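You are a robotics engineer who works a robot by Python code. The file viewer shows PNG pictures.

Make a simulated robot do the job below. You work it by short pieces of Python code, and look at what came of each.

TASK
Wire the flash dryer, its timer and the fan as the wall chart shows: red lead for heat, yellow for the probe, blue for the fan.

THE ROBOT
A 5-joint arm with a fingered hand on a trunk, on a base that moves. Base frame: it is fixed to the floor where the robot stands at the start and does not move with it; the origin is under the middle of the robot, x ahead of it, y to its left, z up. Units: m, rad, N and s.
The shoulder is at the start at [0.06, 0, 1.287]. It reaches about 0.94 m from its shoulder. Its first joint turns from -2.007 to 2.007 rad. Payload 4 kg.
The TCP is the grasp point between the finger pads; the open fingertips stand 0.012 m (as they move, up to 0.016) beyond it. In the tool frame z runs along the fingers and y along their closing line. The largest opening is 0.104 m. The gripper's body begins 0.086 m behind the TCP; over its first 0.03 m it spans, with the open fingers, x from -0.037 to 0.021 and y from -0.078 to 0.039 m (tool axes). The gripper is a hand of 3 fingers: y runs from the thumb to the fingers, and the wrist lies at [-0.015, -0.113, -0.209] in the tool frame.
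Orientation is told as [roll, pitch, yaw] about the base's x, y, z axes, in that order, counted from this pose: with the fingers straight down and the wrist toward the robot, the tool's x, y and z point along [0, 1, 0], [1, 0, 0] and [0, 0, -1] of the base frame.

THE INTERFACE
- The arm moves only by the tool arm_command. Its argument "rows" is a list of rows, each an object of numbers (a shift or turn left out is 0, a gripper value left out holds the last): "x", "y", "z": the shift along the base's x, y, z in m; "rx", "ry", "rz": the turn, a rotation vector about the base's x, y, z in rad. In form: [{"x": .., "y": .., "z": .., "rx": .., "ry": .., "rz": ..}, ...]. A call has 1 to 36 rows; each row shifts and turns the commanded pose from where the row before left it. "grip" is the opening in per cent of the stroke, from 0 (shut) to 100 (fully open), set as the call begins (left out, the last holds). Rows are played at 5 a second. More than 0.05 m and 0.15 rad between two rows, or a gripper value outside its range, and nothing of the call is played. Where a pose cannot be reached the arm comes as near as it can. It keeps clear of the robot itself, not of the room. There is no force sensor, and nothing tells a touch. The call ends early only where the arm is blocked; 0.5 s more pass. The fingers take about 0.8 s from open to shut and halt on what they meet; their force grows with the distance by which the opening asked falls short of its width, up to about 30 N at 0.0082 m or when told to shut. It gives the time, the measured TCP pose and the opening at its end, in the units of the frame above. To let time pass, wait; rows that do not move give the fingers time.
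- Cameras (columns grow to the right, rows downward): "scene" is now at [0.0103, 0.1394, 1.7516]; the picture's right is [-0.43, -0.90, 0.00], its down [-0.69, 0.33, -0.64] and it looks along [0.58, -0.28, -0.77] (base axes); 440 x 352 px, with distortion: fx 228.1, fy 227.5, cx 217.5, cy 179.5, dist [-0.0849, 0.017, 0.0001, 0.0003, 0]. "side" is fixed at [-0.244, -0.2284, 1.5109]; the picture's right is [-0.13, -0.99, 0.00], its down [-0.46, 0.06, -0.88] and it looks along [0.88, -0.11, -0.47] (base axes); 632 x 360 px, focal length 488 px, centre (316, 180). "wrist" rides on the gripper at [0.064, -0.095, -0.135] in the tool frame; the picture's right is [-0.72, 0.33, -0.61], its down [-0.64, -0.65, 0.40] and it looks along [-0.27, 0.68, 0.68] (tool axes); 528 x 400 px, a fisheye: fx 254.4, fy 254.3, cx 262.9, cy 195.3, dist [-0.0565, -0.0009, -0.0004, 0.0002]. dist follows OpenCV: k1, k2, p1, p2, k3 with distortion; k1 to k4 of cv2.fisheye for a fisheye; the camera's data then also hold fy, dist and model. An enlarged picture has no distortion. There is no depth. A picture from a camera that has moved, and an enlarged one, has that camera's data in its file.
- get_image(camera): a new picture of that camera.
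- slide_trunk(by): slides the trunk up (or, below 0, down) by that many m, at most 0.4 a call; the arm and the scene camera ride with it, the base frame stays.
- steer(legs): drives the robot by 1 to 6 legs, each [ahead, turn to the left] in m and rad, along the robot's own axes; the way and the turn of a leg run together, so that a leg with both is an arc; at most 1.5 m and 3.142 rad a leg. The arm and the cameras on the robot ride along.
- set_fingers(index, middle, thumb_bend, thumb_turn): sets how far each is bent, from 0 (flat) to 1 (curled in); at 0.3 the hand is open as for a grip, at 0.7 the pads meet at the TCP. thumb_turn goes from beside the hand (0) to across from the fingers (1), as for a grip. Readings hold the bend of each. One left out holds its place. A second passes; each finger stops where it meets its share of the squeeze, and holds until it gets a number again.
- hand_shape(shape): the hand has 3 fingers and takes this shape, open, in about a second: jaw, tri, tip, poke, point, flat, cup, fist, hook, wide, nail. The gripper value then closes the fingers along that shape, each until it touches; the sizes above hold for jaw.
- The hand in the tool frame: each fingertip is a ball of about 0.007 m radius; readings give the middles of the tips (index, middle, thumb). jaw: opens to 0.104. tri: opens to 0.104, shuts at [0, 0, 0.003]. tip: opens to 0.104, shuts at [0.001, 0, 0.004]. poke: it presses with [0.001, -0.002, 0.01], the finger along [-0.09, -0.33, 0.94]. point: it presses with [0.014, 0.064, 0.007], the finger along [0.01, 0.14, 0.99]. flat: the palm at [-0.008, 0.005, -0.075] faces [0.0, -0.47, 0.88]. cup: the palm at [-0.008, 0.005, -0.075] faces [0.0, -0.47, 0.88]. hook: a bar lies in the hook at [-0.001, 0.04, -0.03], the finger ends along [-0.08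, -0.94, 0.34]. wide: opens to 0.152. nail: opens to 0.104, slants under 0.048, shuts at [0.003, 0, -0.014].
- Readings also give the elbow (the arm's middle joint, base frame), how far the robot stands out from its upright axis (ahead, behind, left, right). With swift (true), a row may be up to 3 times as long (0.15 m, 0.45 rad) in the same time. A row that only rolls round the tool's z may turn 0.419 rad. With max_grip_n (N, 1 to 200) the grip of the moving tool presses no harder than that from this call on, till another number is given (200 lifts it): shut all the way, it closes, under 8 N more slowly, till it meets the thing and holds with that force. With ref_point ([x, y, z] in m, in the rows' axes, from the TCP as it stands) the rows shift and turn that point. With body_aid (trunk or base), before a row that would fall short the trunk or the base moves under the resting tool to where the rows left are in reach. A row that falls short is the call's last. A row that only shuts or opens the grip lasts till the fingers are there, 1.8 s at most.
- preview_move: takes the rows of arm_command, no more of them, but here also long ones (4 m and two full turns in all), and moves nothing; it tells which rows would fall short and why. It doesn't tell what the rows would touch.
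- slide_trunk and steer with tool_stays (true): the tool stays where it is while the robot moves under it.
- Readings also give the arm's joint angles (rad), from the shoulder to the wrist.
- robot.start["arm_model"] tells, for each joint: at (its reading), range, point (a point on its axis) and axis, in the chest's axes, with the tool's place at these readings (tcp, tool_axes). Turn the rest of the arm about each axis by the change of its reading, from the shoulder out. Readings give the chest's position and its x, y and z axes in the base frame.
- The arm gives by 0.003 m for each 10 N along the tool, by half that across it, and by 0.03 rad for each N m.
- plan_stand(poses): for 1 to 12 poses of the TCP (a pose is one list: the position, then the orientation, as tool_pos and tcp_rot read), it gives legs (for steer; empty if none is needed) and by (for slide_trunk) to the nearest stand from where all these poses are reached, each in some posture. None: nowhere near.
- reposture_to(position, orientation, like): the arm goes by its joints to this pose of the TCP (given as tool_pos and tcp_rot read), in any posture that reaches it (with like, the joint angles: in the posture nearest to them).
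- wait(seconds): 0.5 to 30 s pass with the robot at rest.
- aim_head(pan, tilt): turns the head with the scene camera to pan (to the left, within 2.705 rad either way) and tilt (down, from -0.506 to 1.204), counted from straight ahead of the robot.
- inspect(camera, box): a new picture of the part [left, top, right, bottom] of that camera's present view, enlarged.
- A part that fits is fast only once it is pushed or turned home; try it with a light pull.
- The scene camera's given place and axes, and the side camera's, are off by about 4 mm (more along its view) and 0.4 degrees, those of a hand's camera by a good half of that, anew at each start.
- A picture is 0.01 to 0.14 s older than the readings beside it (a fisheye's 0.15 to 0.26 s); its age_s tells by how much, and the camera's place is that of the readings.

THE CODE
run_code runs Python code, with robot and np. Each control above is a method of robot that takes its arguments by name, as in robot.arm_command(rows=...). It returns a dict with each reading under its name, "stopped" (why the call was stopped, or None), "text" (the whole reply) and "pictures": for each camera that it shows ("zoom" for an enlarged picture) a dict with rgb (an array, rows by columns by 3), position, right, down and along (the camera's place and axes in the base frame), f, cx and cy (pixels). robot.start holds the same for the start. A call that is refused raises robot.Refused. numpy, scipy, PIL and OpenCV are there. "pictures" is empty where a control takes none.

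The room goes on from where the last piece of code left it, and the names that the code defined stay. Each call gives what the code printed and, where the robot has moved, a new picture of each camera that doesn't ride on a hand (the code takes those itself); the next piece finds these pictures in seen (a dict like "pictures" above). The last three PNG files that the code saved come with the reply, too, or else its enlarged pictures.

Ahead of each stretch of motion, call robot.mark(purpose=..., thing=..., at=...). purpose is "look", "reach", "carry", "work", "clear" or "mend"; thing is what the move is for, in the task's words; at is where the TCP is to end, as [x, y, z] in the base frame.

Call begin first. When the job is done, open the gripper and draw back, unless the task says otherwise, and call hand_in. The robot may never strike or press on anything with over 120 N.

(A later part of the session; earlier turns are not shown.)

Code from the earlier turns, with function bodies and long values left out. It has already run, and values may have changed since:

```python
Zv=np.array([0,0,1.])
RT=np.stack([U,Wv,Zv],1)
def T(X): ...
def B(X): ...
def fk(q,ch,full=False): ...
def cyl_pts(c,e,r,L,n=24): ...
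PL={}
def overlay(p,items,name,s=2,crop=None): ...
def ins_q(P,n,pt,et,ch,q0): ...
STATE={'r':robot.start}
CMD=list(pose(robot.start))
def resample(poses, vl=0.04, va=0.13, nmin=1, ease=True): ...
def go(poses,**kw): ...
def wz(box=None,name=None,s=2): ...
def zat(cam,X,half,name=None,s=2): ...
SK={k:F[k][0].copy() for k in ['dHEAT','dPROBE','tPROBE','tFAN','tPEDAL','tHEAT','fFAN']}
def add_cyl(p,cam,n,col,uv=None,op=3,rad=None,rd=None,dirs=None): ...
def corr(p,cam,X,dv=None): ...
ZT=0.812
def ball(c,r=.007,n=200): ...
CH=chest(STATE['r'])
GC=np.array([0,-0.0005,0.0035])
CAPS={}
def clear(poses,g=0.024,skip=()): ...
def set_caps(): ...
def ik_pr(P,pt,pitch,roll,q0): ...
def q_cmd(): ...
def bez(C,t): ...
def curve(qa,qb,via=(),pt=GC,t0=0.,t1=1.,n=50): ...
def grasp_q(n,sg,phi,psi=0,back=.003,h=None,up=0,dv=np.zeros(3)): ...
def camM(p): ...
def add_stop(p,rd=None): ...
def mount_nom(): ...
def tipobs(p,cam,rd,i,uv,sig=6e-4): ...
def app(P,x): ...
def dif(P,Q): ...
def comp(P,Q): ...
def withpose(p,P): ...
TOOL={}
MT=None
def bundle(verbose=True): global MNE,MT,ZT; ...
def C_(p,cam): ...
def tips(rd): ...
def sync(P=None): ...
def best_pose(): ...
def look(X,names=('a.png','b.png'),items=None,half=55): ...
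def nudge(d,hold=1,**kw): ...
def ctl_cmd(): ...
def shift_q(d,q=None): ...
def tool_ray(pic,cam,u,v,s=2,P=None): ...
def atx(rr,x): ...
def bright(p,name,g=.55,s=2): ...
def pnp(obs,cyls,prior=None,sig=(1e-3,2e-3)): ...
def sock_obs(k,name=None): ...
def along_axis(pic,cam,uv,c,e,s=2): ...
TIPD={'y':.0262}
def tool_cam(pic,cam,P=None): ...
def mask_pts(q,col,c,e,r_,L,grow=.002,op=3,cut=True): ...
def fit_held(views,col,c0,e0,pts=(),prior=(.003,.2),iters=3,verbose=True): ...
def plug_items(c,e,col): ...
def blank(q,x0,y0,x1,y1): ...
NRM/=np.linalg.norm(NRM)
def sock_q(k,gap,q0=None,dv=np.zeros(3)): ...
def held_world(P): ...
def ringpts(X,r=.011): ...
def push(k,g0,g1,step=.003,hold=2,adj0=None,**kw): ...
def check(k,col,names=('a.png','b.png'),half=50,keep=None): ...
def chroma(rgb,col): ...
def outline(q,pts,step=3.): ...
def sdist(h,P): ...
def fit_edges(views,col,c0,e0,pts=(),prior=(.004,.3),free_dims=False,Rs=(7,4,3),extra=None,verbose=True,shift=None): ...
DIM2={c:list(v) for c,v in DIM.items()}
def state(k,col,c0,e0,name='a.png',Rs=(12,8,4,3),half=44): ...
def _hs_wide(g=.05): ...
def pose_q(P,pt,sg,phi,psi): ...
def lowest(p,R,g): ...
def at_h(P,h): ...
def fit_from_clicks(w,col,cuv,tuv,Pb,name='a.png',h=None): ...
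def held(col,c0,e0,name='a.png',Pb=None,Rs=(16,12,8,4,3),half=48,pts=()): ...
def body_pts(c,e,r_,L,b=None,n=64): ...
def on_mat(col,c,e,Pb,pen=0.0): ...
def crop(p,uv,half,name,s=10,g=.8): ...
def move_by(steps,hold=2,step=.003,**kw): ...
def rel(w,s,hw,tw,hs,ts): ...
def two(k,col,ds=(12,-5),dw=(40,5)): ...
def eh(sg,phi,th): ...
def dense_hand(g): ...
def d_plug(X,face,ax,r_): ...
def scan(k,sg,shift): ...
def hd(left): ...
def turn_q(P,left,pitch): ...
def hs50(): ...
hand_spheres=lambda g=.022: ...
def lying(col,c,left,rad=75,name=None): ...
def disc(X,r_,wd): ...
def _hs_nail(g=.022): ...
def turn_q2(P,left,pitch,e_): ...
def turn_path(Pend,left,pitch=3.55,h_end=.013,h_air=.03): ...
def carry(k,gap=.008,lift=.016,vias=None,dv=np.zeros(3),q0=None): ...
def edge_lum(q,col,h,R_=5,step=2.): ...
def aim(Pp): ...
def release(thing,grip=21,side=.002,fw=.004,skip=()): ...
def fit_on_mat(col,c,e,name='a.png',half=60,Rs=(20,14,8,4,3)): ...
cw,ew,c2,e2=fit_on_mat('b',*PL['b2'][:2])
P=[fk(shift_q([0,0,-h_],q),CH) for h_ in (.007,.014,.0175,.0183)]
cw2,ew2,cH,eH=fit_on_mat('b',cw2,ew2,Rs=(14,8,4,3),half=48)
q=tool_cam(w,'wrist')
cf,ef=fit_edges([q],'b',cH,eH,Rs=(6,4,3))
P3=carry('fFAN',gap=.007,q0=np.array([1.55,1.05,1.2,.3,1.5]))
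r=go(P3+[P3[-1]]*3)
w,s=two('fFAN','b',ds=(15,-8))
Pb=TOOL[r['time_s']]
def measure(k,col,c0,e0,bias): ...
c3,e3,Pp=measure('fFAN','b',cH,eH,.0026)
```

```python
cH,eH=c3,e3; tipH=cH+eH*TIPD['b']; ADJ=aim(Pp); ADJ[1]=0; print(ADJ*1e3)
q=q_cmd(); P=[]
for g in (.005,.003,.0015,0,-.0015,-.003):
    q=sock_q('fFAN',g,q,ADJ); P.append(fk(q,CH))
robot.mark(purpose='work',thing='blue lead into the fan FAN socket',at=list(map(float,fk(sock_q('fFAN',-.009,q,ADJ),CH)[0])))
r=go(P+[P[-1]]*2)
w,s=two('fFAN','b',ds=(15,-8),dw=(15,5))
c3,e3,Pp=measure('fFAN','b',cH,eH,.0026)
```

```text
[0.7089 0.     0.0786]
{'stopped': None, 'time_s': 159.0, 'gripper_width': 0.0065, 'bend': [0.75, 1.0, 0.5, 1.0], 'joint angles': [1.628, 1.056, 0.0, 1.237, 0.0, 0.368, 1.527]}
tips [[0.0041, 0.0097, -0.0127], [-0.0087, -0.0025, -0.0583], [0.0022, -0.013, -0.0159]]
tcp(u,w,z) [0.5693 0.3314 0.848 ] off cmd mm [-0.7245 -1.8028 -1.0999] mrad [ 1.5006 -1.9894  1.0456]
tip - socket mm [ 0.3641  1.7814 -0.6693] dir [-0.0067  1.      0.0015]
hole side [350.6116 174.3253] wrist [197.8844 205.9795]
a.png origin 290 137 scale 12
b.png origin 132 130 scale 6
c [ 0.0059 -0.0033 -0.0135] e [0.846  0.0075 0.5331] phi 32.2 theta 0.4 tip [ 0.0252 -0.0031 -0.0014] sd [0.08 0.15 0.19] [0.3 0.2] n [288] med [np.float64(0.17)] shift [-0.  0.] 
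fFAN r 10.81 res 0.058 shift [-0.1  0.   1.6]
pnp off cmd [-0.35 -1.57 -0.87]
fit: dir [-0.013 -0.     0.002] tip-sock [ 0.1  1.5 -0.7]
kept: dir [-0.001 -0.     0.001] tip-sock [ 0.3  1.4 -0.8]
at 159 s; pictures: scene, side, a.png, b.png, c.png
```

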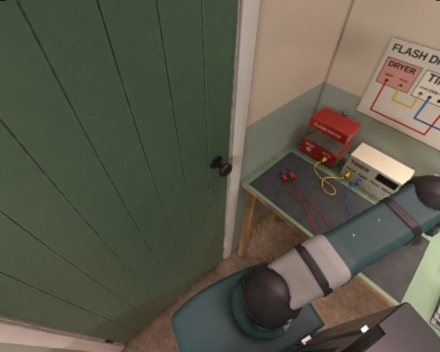

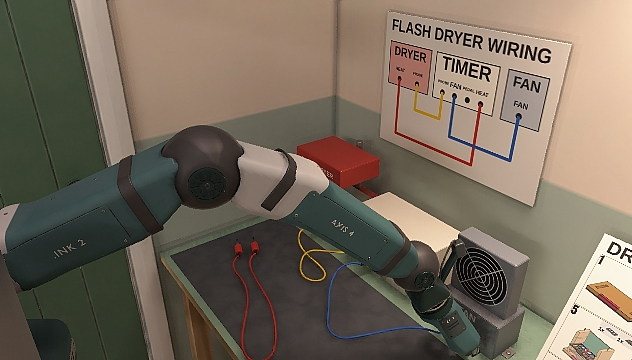

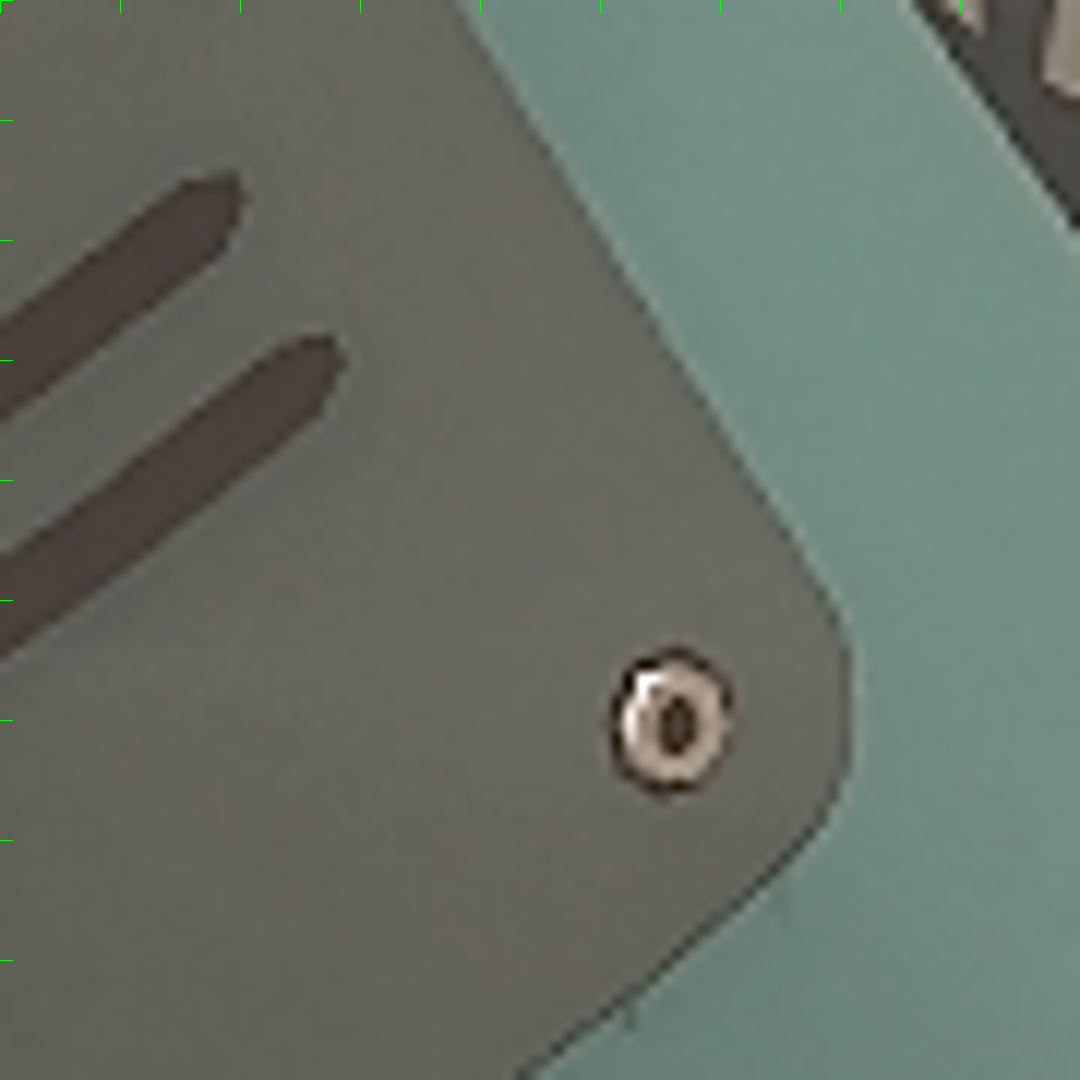

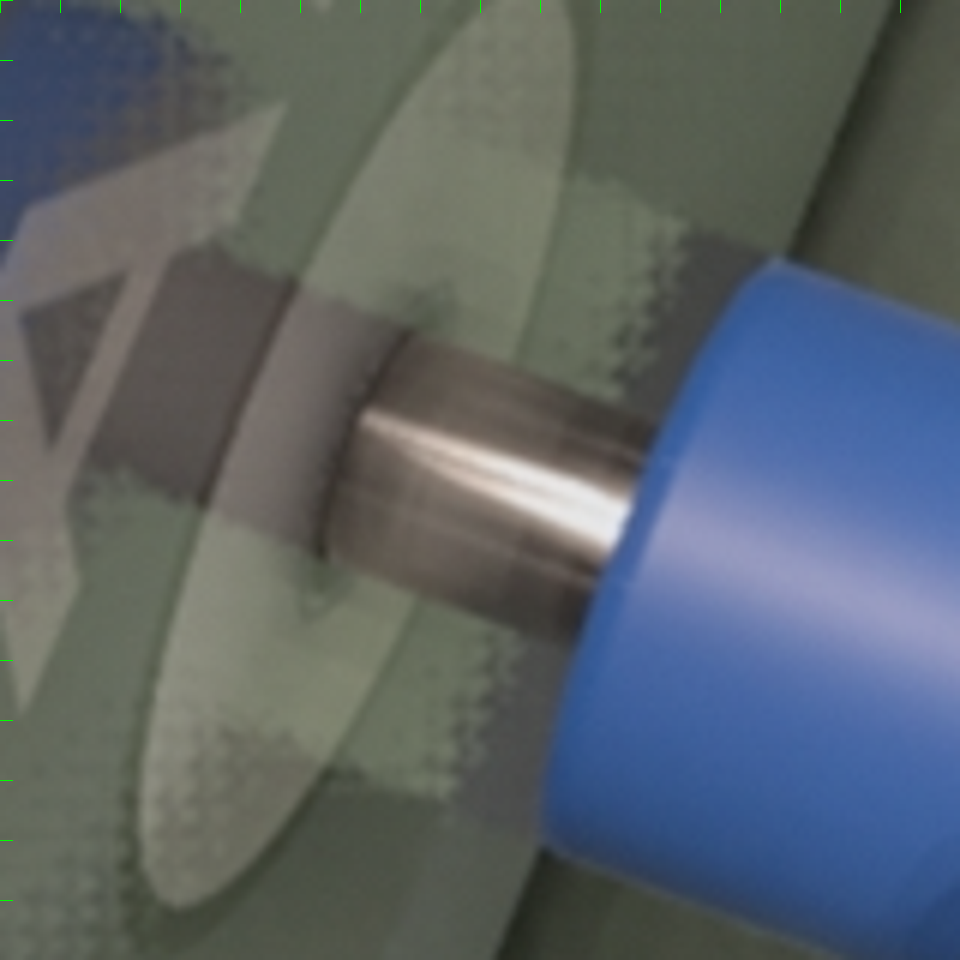

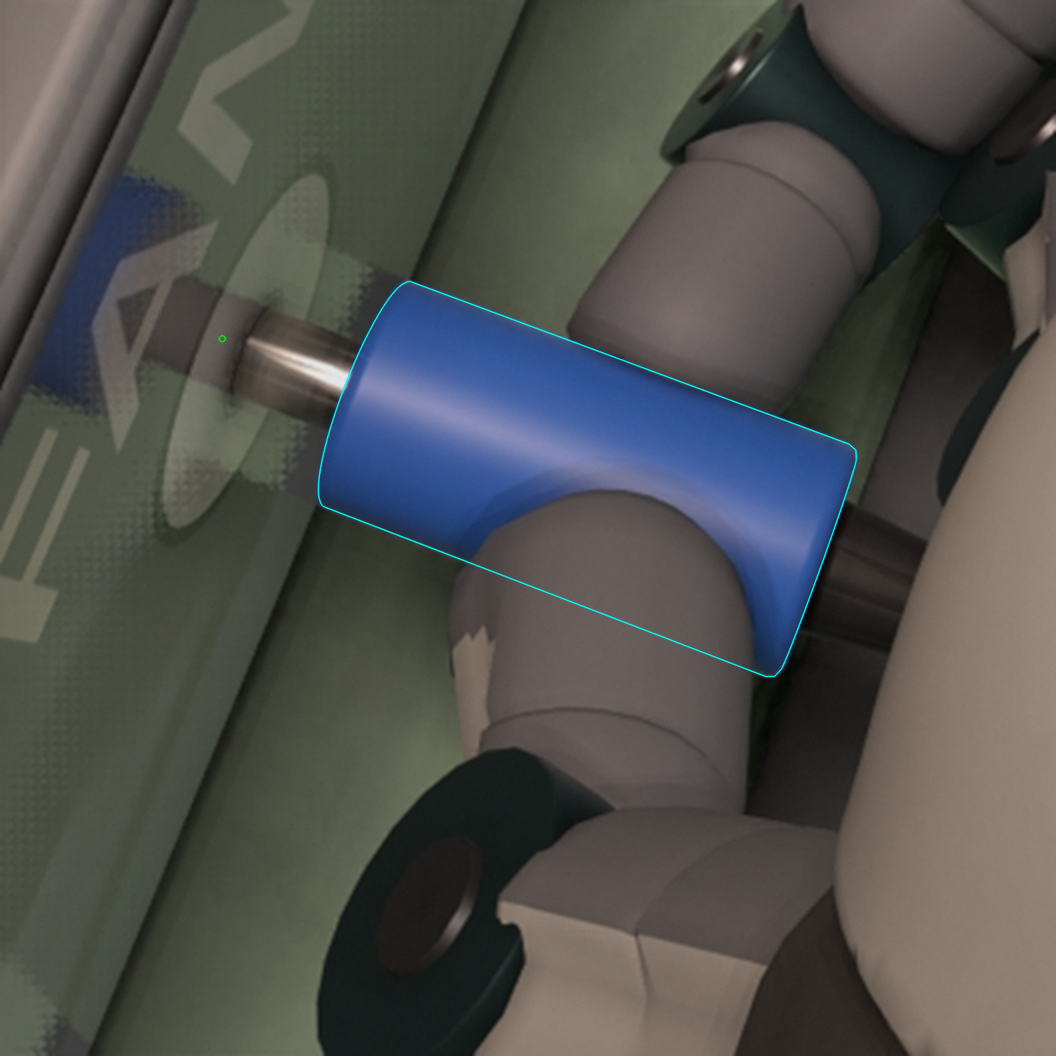

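```python
r=move_by([[-.0014,.012,0]],hold=2,step=.0015)
w,s=two('fFAN','b',ds=(15,-8),dw=(15,5))
c3,e3=state('fFAN','b',cH-eH*.0015,eH,half=50)
```

```text
{'stopped': None, 'time_s': 161.5, 'gripper_width': 0.0073, 'bend': [0.75, 1.0, 0.5, 1.0], 'joint angles': [1.623, 1.082, 0.0, 1.183, 0.0, 0.405, 1.539]}
tips [[0.0039, 0.0095, -0.0135], [-0.0087, -0.0025, -0.0583], [0.0022, -0.013, -0.0159]]
tcp(u,w,z) [0.5686 0.3402 0.8489] off cmd mm [-0.0012 -5.0118 -0.2202] mrad [-2.9929  3.8064 -5.3462]
tip - socket mm [ 0.0125  9.6309 -0.4708] dir [-0.0004  1.     -0.0034]
hole side [332.7116 186.2253] wrist [263.9323 224.2168]
a.png origin 272 149 scale 12
b.png origin 198 149 scale 6
c [ 0.0049 -0.0029 -0.0142] e [0.8467 0.0362 0.5308] phi 32.1 theta 2.1 tip [ 0.0241 -0.0021 -0.0022] sd [0.13 0.22 0.28] [0.5 0.3] n [251] med [np.float64(0.22)] shift [ 0. -0.] 
arm off [ 0.6 -5.4 -0.5] dir [ 0.0195 -0.0002 -0.016 ] face-sock [ 0.5 -0.9  1.9] tip-sock [0.6 8.2 1.7]
at 162 s; pictures: scene, side, b.png, a.png
```

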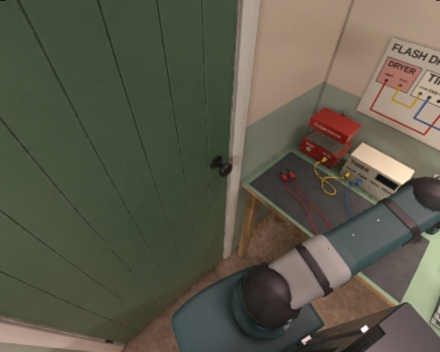

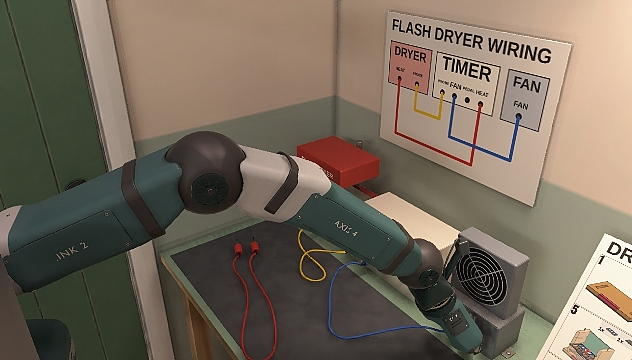

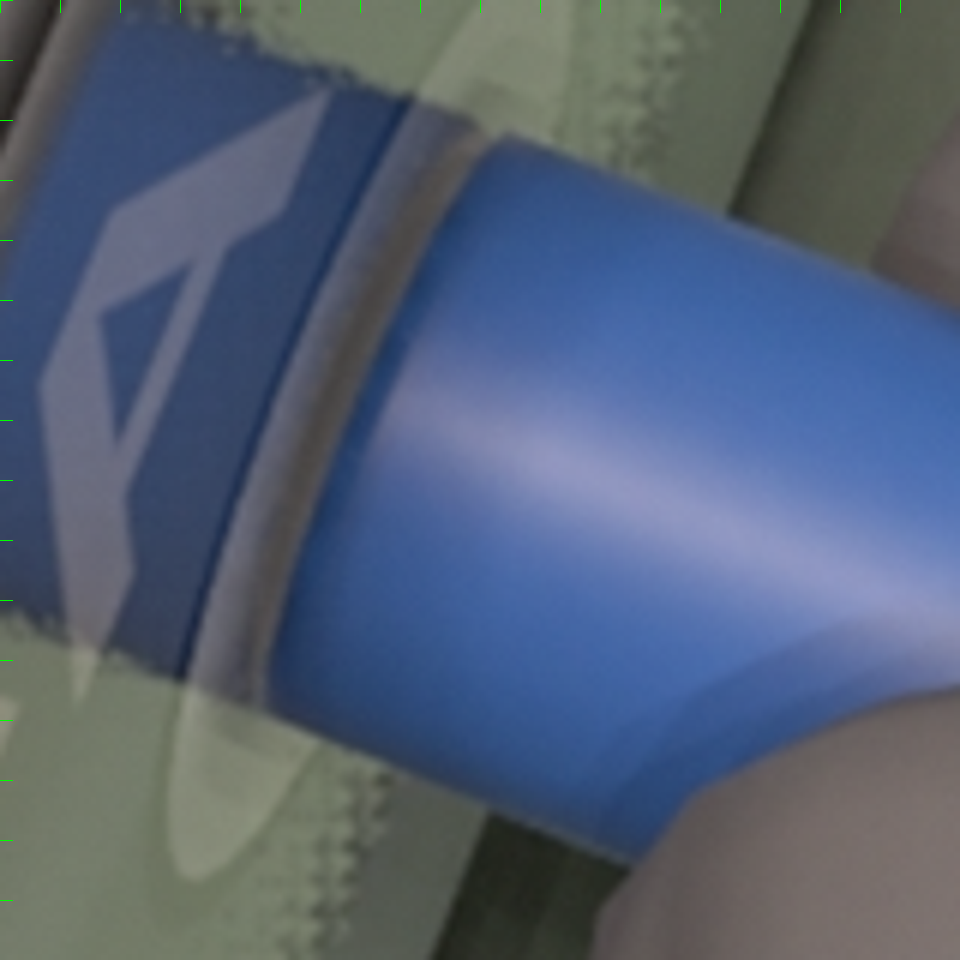

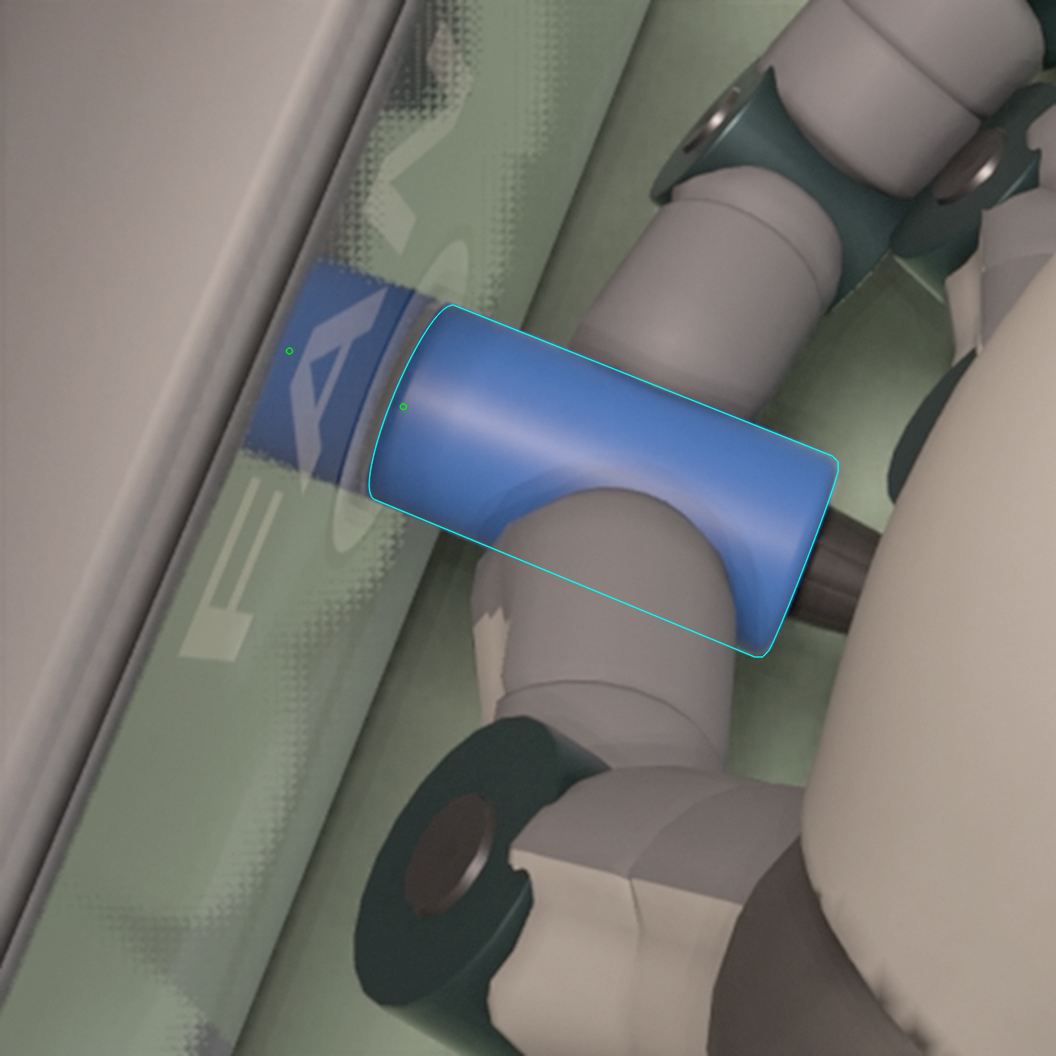

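```python
r=move_by([[0,.0012,0],[0,0,0],[.0014,-.0098,0]],hold=2,step=.0025)
w,s=two('fFAN','b',ds=(15,-8),dw=(15,5))
c3,e3=state('fFAN','b',c3,e3,half=50)
```

```text
{'stopped': None, 'time_s': 163.2, 'gripper_width': 0.0056, 'bend': [0.75, 1.0, 0.5, 1.0], 'joint angles': [1.627, 1.07, 0.0, 1.206, 0.0, 0.389, 1.529]}
tips [[0.0026, 0.0101, -0.013], [-0.0087, -0.0025, -0.0583], [0.0035, -0.0128, -0.0147]]
tcp(u,w,z) [0.5696 0.3379 0.8496] off cmd mm [-0.4342  1.2317  0.4958] mrad [-2.0202  1.0321  1.1207]
tip - socket mm [0.7899 7.4674 0.0371] dir [-0.0071  1.     -0.0015]
hole side [332.5846 183.1871] wrist [247.1777 224.6316]
a.png origin 272 146 scale 12
b.png origin 182 149 scale 6
c [ 0.0062 -0.0032 -0.0131] e [0.8555 0.028  0.5171] phi 31.1 theta 1.6 tip [ 0.0256 -0.0026 -0.0013] sd [0.1  0.18 0.23] [0.4 0.3] n [250] med [np.float64(0.13)] shift [-0.  0.] 
arm off [ 0.1  1.  -0. ] dir [ 0.0143 -0.      0.0041] face-sock [ 0.9 -1.3  2.6] tip-sock [1.  7.7 2.6]
at 163 s; pictures: scene, side, b.png, a.png
```

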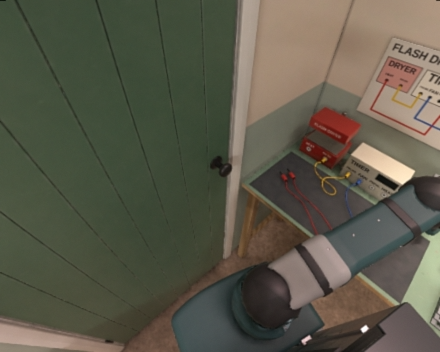

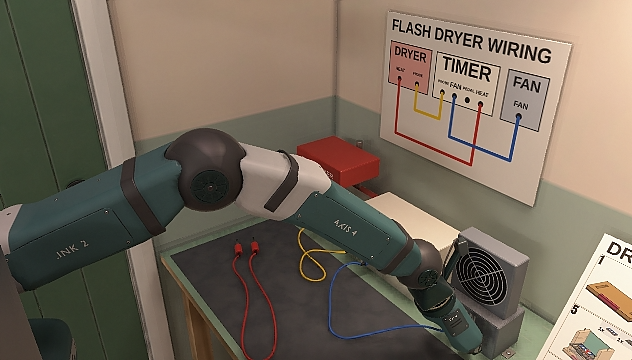

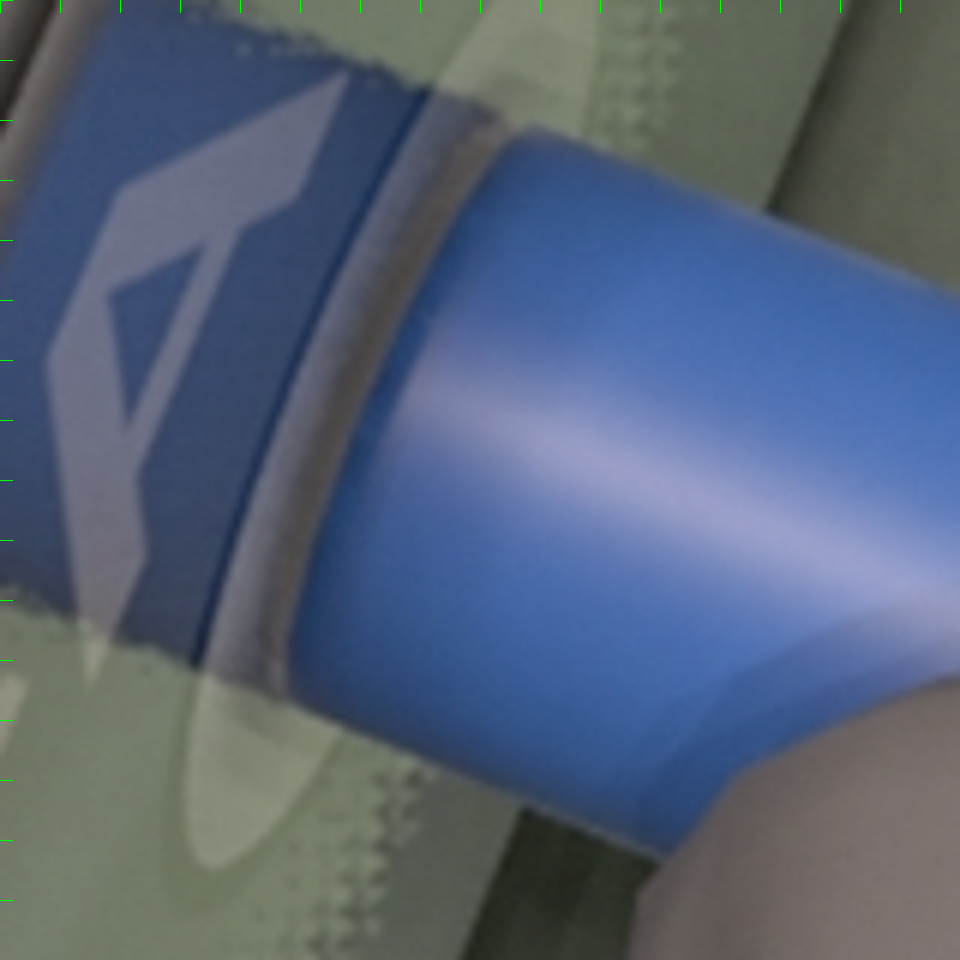

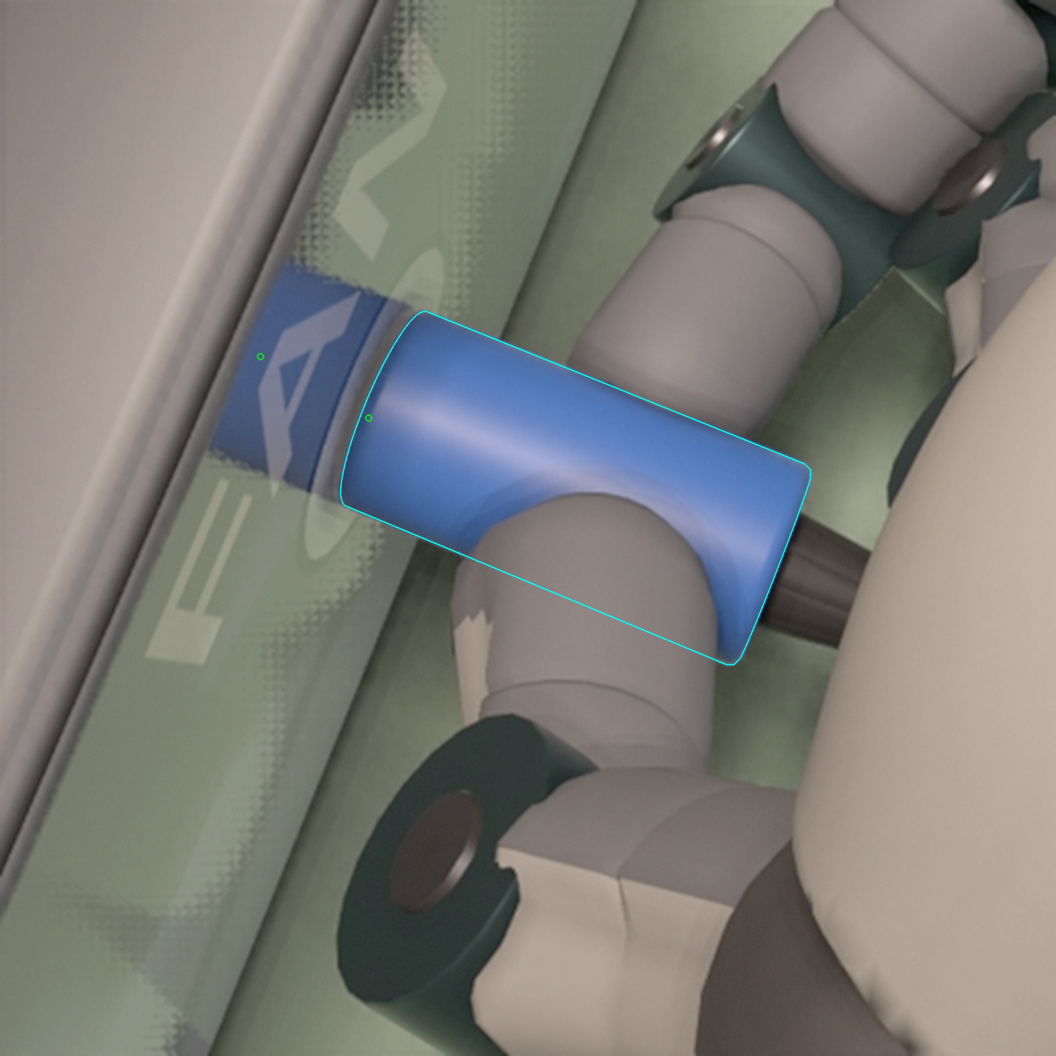

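```python
CAPS['b2']=(SK['fFAN'],SK['fFAN']-NRM*.038,.0068)
r=release('blue lead at the fan',grip=25,side=.0012,fw=.003,skip=('b2',))
w=zat('wrist',SK['fFAN']-NRM*.015,55,'b.png')
for n in ('r1','r2'):
    old=PL[n]; PL[n]=lying('r',old[0],67,rad=48)
s=zat('side',(PL['r1'][0]+PL['r2'][0])/2,53); Sc=C_(s,'side'); overlay(Sc,plug_items(*PL['r1'][:2],'r')+plug_items(*PL['r2'][:2],'r'),'a.png')
for n in ('r1','r2'):
    for phi in (25,30,35): print(phi,end=' '); grasp_q(n,1,phi)
for k in ['tHEAT','dHEAT']:
  for phi in (25,30,33,36,40):
    e_=eh(1,phi,0); tip=GC+np.array([0,-.001,0])+e_*(.003+TIPD['r'])
    qq,err=ins_q(SK[k]+NRM*(TIPD['r']-.0148),NRM,tip,e_,CH,np.array([1.2,1.05,1.2,.4,1.9])); p,R=fk(qq,CH)
    print(k,phi,qq.round(2),round(err,5),'y in bench',(RT.T@R[:,1]).round(2),end=' '); clear([(p,R)],.014,skip=('r1','r2'))
z=zat('scene',(PL['r1'][0]+PL['r2'][0])/2,36,'c.png')
```

```text
{'stopped': None, 'time_s': 163.7, 'gripper_width': 0.0056, 'bend': [0.75, 1.0, 0.5, 1.0], 'joint angles': [1.627, 1.077, 0.0, 1.194, 0.0, 0.398, 1.531]}
tips [[0.0026, 0.0101, -0.013], [-0.0087, -0.0025, -0.0583], [0.0035, -0.0128, -0.0147]]
tcp(u,w,z) [0.5692 0.3383 0.8486] off cmd mm [-1.0735 -1.3554 -0.507 ] mrad [-3.7986  3.433   1.1667]
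clearance mm (row, part): {'fanb': (np.float64(9.1), 0, 0), 'fan': (np.float64(29.1), 0, 0), 'mat': (np.float64(15.2), 0, 2)}
{'stopped': None, 'time_s': 165.5, 'gripper_width': 0.0272, 'bend': [0.71, 0.93, 0.5, 1.0], 'joint angles': [1.66, 0.951, 0.0, 1.314, 0.0, 0.398, 1.532]}
tips [[0.0017, 0.0207, -0.0146], [-0.0092, -0.0036, -0.0466], [0.0029, -0.021, -0.0149]]
tcp(u,w,z) [0.5867 0.3159 0.8878] off cmd mm [-1.7569 -0.3264 -0.192 ] mrad [-0.2782  1.5463 -0.1174]
[0.0883 0.1383 0.8308] left of w 62.7 left of radial 34.2 res 2.8
[0.1037 0.1738 0.8308] left of w 62.3 left of radial 36.7 res 2.92
25 r1 q [ 0.85  0.83  1.99 -0.45  0.66] err 0.0 theta 23.3
30 r1 q [ 0.85  0.85  2.02 -0.53  0.76] err 0.0 theta 18.9
35 r1 q [ 0.85  0.86  2.04 -0.62  0.86] err 0.0 theta 15.1
25 r2 q [ 0.9   0.86  1.91 -0.39  0.66] err 0.0 theta 20.9
30 r2 q [ 0.9   0.88  1.93 -0.47  0.76] err 0.0 theta 16.5
35 r2 q [ 0.9   0.89  1.95 -0.56  0.86] err 0.0 theta 12.8
tHEAT 25 [1.43 1.03 1.25 0.51 1.69] 0.0 y in bench [ 0.8  0.  -0.6] clearance mm (row, part): {'timer': (np.float64(8.7), 0, 0), 'fanb': (np.float64(21.1), 0, 5), 'mat': (np.float64(14.1), 0, 2)}
tHEAT 30 [1.43 1.01 1.32 0.39 1.75] 0.0 y in bench [ 0.79  0.   -0.61] clearance mm (row, part): {'timer': (np.float64(8.7), 0, 0), 'fanb': (np.float64(24.0), 0, 4), 'mat': (np.float64(13.6), 0, 2)}
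tHEAT 33 [1.43 1.   1.37 0.32 1.78] 0.0 y in bench [ 0.79  0.   -0.61] clearance mm (row, part): {'timer': (np.float64(8.7), 0, 0), 'fanb': (np.float64(24.9), 0, 4), 'mat': (np.float64(13.2), 0, 7)}
tHEAT 36 [1.43 0.99 1.4  0.26 1.82] 0.0 y in bench [ 0.78  0.   -0.62] clearance mm (row, part): {'timer': (np.float64(8.7), 0, 0), 'fanb': (np.float64(25.8), 0, 4), 'mat': (np.float64(12.0), 0, 7)}
tHEAT 40 [1.42 0.98 1.45 0.17 1.87] 0.0 y in bench [ 0.77  0.   -0.64] clearance mm (row, part): {'timer': (np.float64(8.6), 0, 0), 'fanb': (np.float64(27.2), 0, 4), 'mat': (np.float64(10.4), 0, 7)}
dHEAT 25 [0.9  1.17 0.98 0.62 2.25] 0.0 y in bench [ 0.67  0.   -0.74] clearance mm (row, part): {'dryer': (np.float64(10.1), 0, 0), 'head': (np.float64(-2.8), 0, 21), 'mat': (np.float64(5.6), 0, 4), 'y2': (np.float64(11.1), 0, 6)}
dHEAT 30 [0.9  1.14 1.08 0.48 2.33] 0.0 y in bench [ 0.63  0.   -0.78] clearance mm (row, part): {'dryer': (np.float64(10.1), 0, 0), 'head': (np.float64(8.6), 0, 21), 'mat': (np.float64(2.8), 0, 4), 'y2': (np.float64(8.2), 0, 6)}
dHEAT 33 [0.89 1.13 1.13 0.4  2.38] 0.0 y in bench [ 0.6  0.  -0.8] clearance mm (row, part): {'dryer': (np.float64(10.1), 0, 0), 'head': (np.float64(15.8), 0, 21), 'mat': (np.float64(1.0), 0, 4), 'y2': (np.float64(7.4), 0, 6)}
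dHEAT 36 [0.89 1.11 1.17 0.32 2.43] 0.0 y in bench [ 0.56  0.   -0.83] clearance mm (row, part): {'dryer': (np.float64(10.1), 0, 0), 'head': (np.float64(23.2), 0, 21), 'mat': (np.float64(-1.0), 0, 4), 'y2': (np.float64(7.6), 0, 6)}
dHEAT 40 [0.89 1.1  1.22 0.22 2.5 ] 0.0 y in bench [ 0.52  0.   -0.86] clearance mm (row, part): {'dryer': (np.float64(10.1), 0, 0), 'mat': (np.float64(-3.7), 0, 4), 'y2': (np.float64(9.6), 0, 6)}
at 165 s; pictures: scene, side, b.png, a.png, c.png
```

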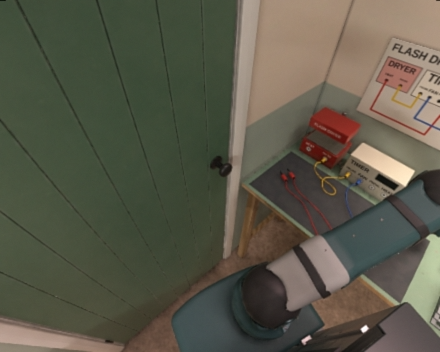

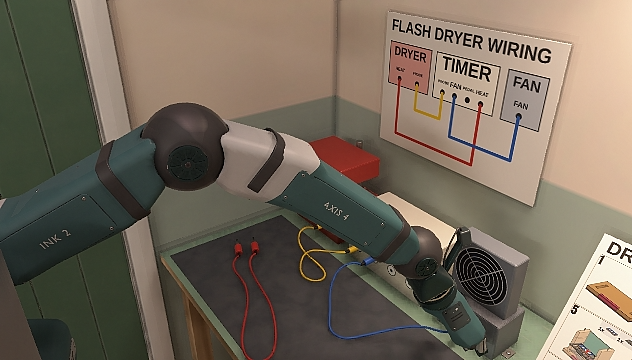

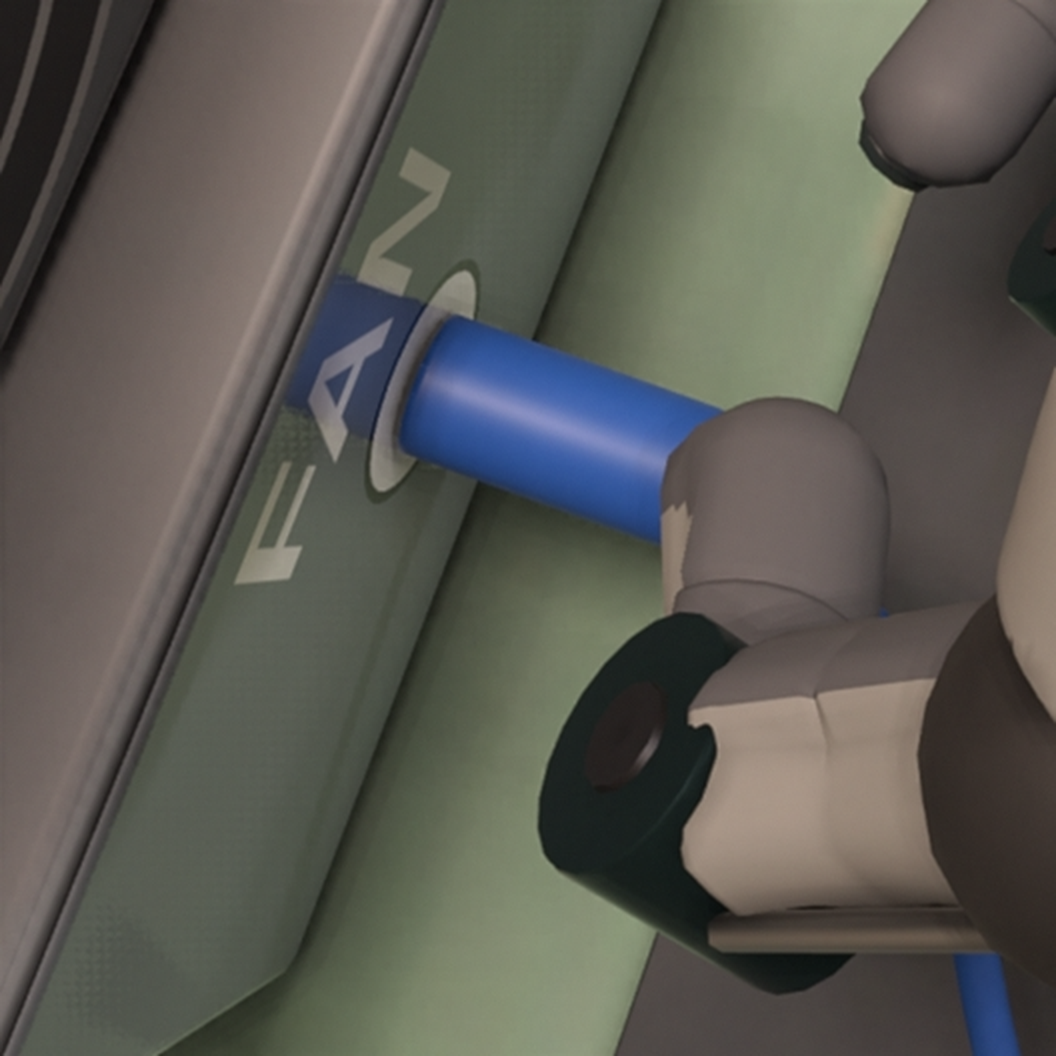

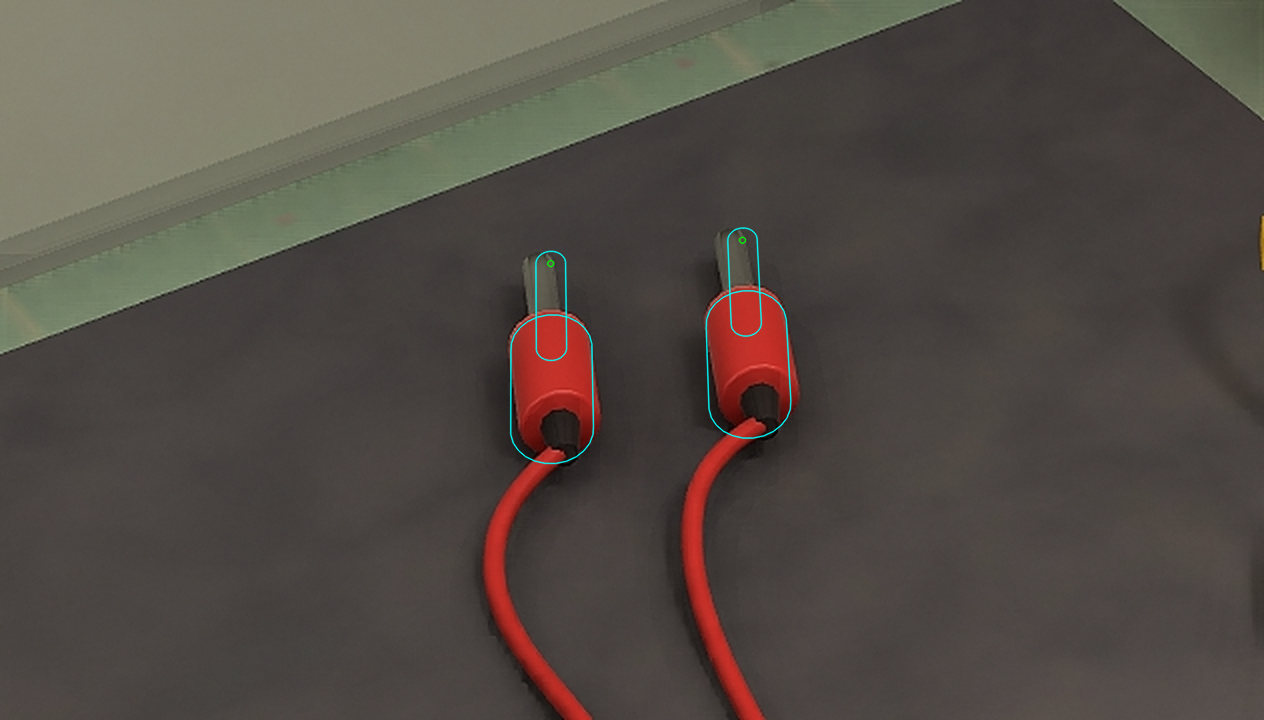

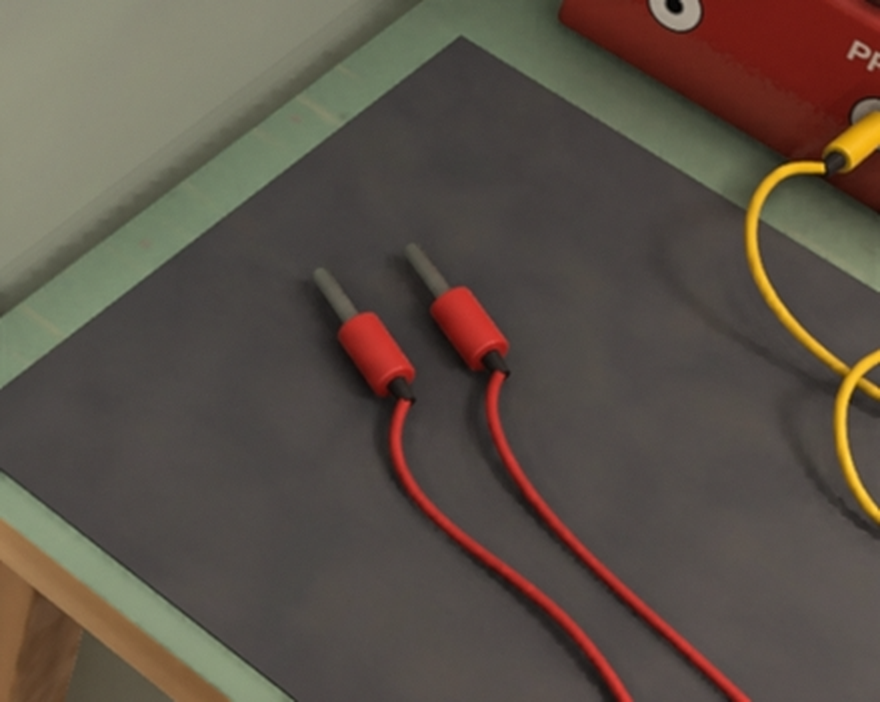

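```python
r_,L=DIM2['r']
PL['r1']=(B([.0866,.1392,ZT+.008]),hd(66.9),r_,L); PL['r2']=(B([.1019,.1755,ZT+.008]),hd(66.9),r_,L)
for n in ('r1','r2'): c,e=PL[n][:2]; CAPS[n]=(c-e*.010,c+e*.010,.008)
IT=np.array([0,.033,-.011])
c,e=PL['r1'][:2]; lf=np.cross(Zv,e)
qg=pose_q(at_h(c-e*.002-lf*.0168,.0105),IT,1,30,0); p,R=fk(qg,CH); print(qg,'theta',np.degrees(np.arcsin(R[:,1]@e)),T(p+R@GC)); clear([(p,R)],.052)
qa=shift_q([0,0,.022],qg); q=q_cmd(); p,R=fk(q,CH); Pa=p+R@GC; p,R=fk(qa,CH); Pe=p+R@GC
D=curve(q,qa,via=[Pa+RT@np.array([-.02,-.09,.05]),Pe+RT@np.array([.03,0,.09])]); P1=resample(D,vl=.045); print(len(P1)); clear(D,.052)
robot.mark(purpose='reach',thing='red lead, plug for timer HEAT',at=list(map(float,fk(qg,CH)[0])))
r=go(P1+[P1[-1]]*2,grip=50)
Pb=best_pose(); TOOL[r['time_s']]=Pb
w,s=look((PL['r1'][0]+PL['r2'][0])/2+e*.008,items=plug_items(*PL['r1'][:2],'r')+plug_items(*PL['r2'][:2],'r'),half=85)
```

```text
[ 0.8353  0.8085  2.0775 -0.5517  0.7643] theta 15.503336468745236 [0.0906 0.1202 0.8378]
clearance mm (row, part): {'mat': (np.float64(9.4), 0, 12), 'r1': (np.float64(2.0), 0, 0), 'r2': (np.float64(2.6), 0, 2)}
15
clearance mm (row, part): {'r1': (np.float64(14.7), 49, 0), 'r2': (np.float64(18.3), 49, 0)}
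{'stopped': None, 'time_s': 169.0, 'gripper_width': 0.0516, 'bend': [0.56, 0.93, 0.38, 1.0], 'joint angles': [0.834, 0.749, 0.0, 2.093, 0.0, -0.503, 0.766]}
tips [[0.0004, 0.0331, -0.0118], [-0.0092, -0.0036, -0.0466], [0.0009, -0.0344, -0.0116]]
tcp(u,w,z) [0.0845 0.123  0.8446] off cmd mm [-0.727   1.0656 -1.1197] mrad [-3.0528 -0.1971  0.108 ]
at 169 s; pictures: scene, side, a.png, b.png
```

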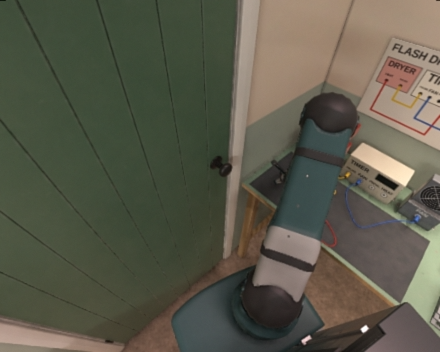

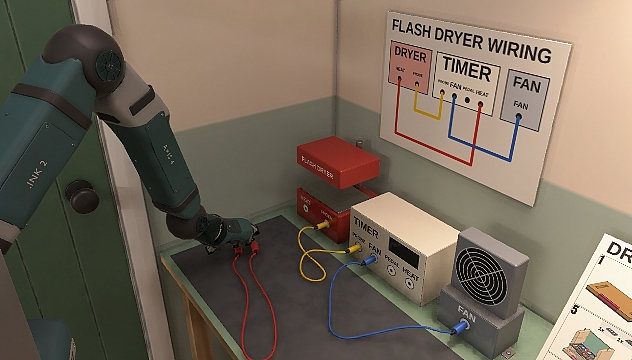

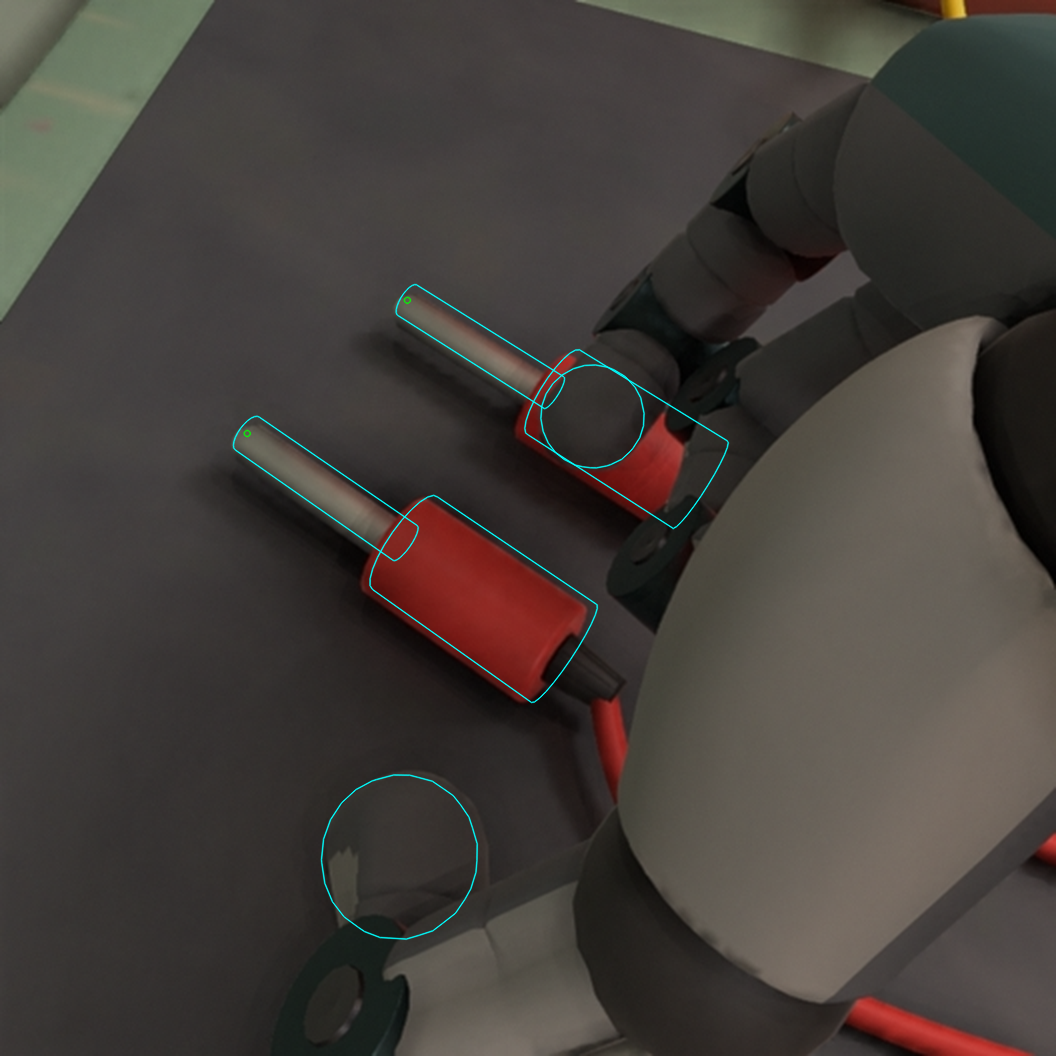

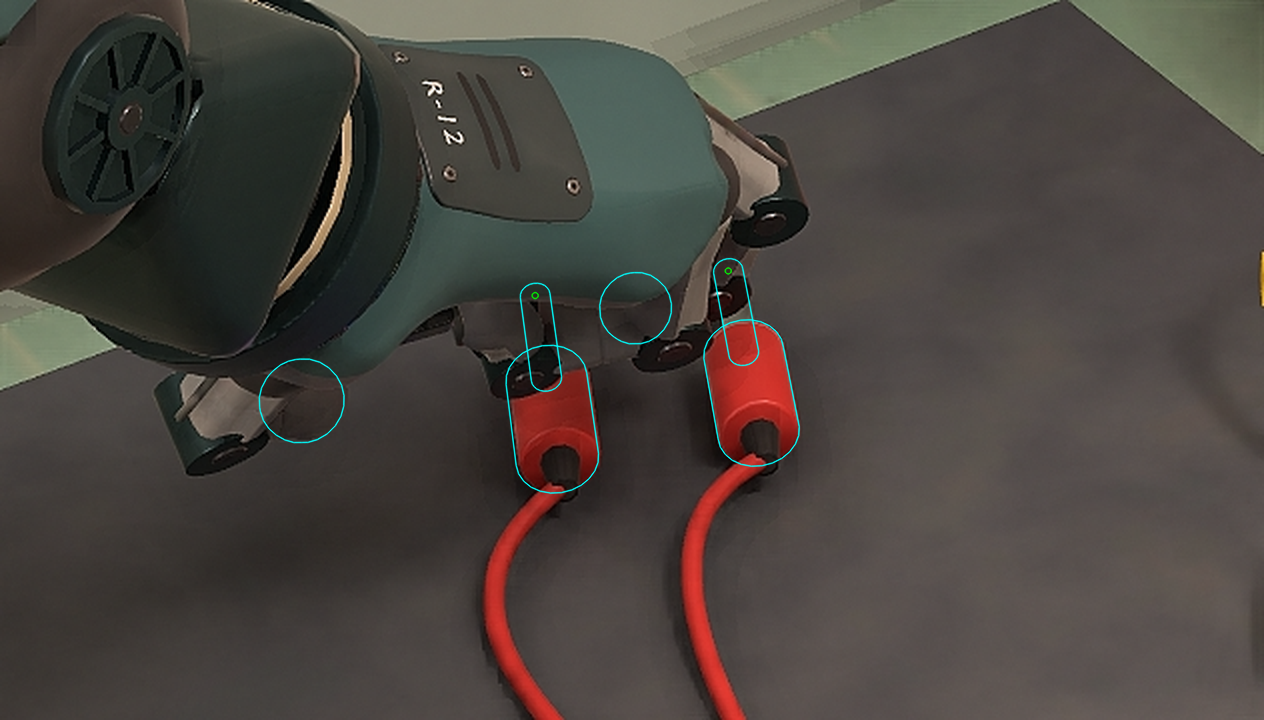

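```python
c,e=PL['r1'][:2]
w=zat('wrist',c+e*.014,48); add_stop(w); q=tool_cam(w,'wrist'); Pb=TOOL[STATE['r']['time_s']]
c2,e2,rr,LL,bv=fit_edges([q],'r',Pb[1].T@(c-Pb[0]),Pb[1].T@e,Rs=(14,8,4,3),free_dims=True,extra=lambda c,e:np.r_[((Pb[0]+Pb[1]@c)[2]-ZT-.008)/.0001,(Pb[1]@e)[2]/.003])
cw,ew=Pb[0]+Pb[1]@c2,Pb[1]@e2; print(T(cw),np.degrees(np.arctan2(-(RT.T@ew)[0],(RT.T@ew)[1])))
cf,ef=fit_edges([q],'r',c2,e2,Rs=(6,4,3)); print('free: height',(Pb[0]+Pb[1]@cf)[2]-ZT,'slope',np.degrees(np.arcsin((Pb[1]@ef)[2])))
qb=dict(q); qb['rgb']=np.clip((q['rgb']/255.)**.6*255,0,255).astype(np.uint8)
overlay(qb,[body_pts(c2,e2,rr,LL)]+[c2+e2*t for t in (.040,.042,.044)]+[cyl_pts(c2+e2*.028,e2,.003,.028)],'a.png')
```

```text
c [-0.006   0.015   0.0124] e [0.8355 0.265  0.4814] phi 30.0 theta 15.4 tip [0.0305 0.0266 0.0335] sd [0.06 0.07 0.09] [0.2 0.2] n [269] med [np.float64(0.05)] shift [-0.  0.] ('dims', np.float64(0.0079), np.float64(0.02788), np.float64(0.00096))
[0.0855 0.1383 0.8307] 66.98477658404113
c [-0.0067  0.0164  0.0143] e [0.8311 0.2692 0.4866] phi 30.3 theta 15.6 tip [0.0296 0.0281 0.0356] sd [0.1  0.2  0.26] [0.8 0.5] n [272] med [np.float64(0.1)] shift [-0.  0.] 
free: height 0.0060544344799048355 slope -0.3706684734790317
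at 169 s; pictures: a.png
```

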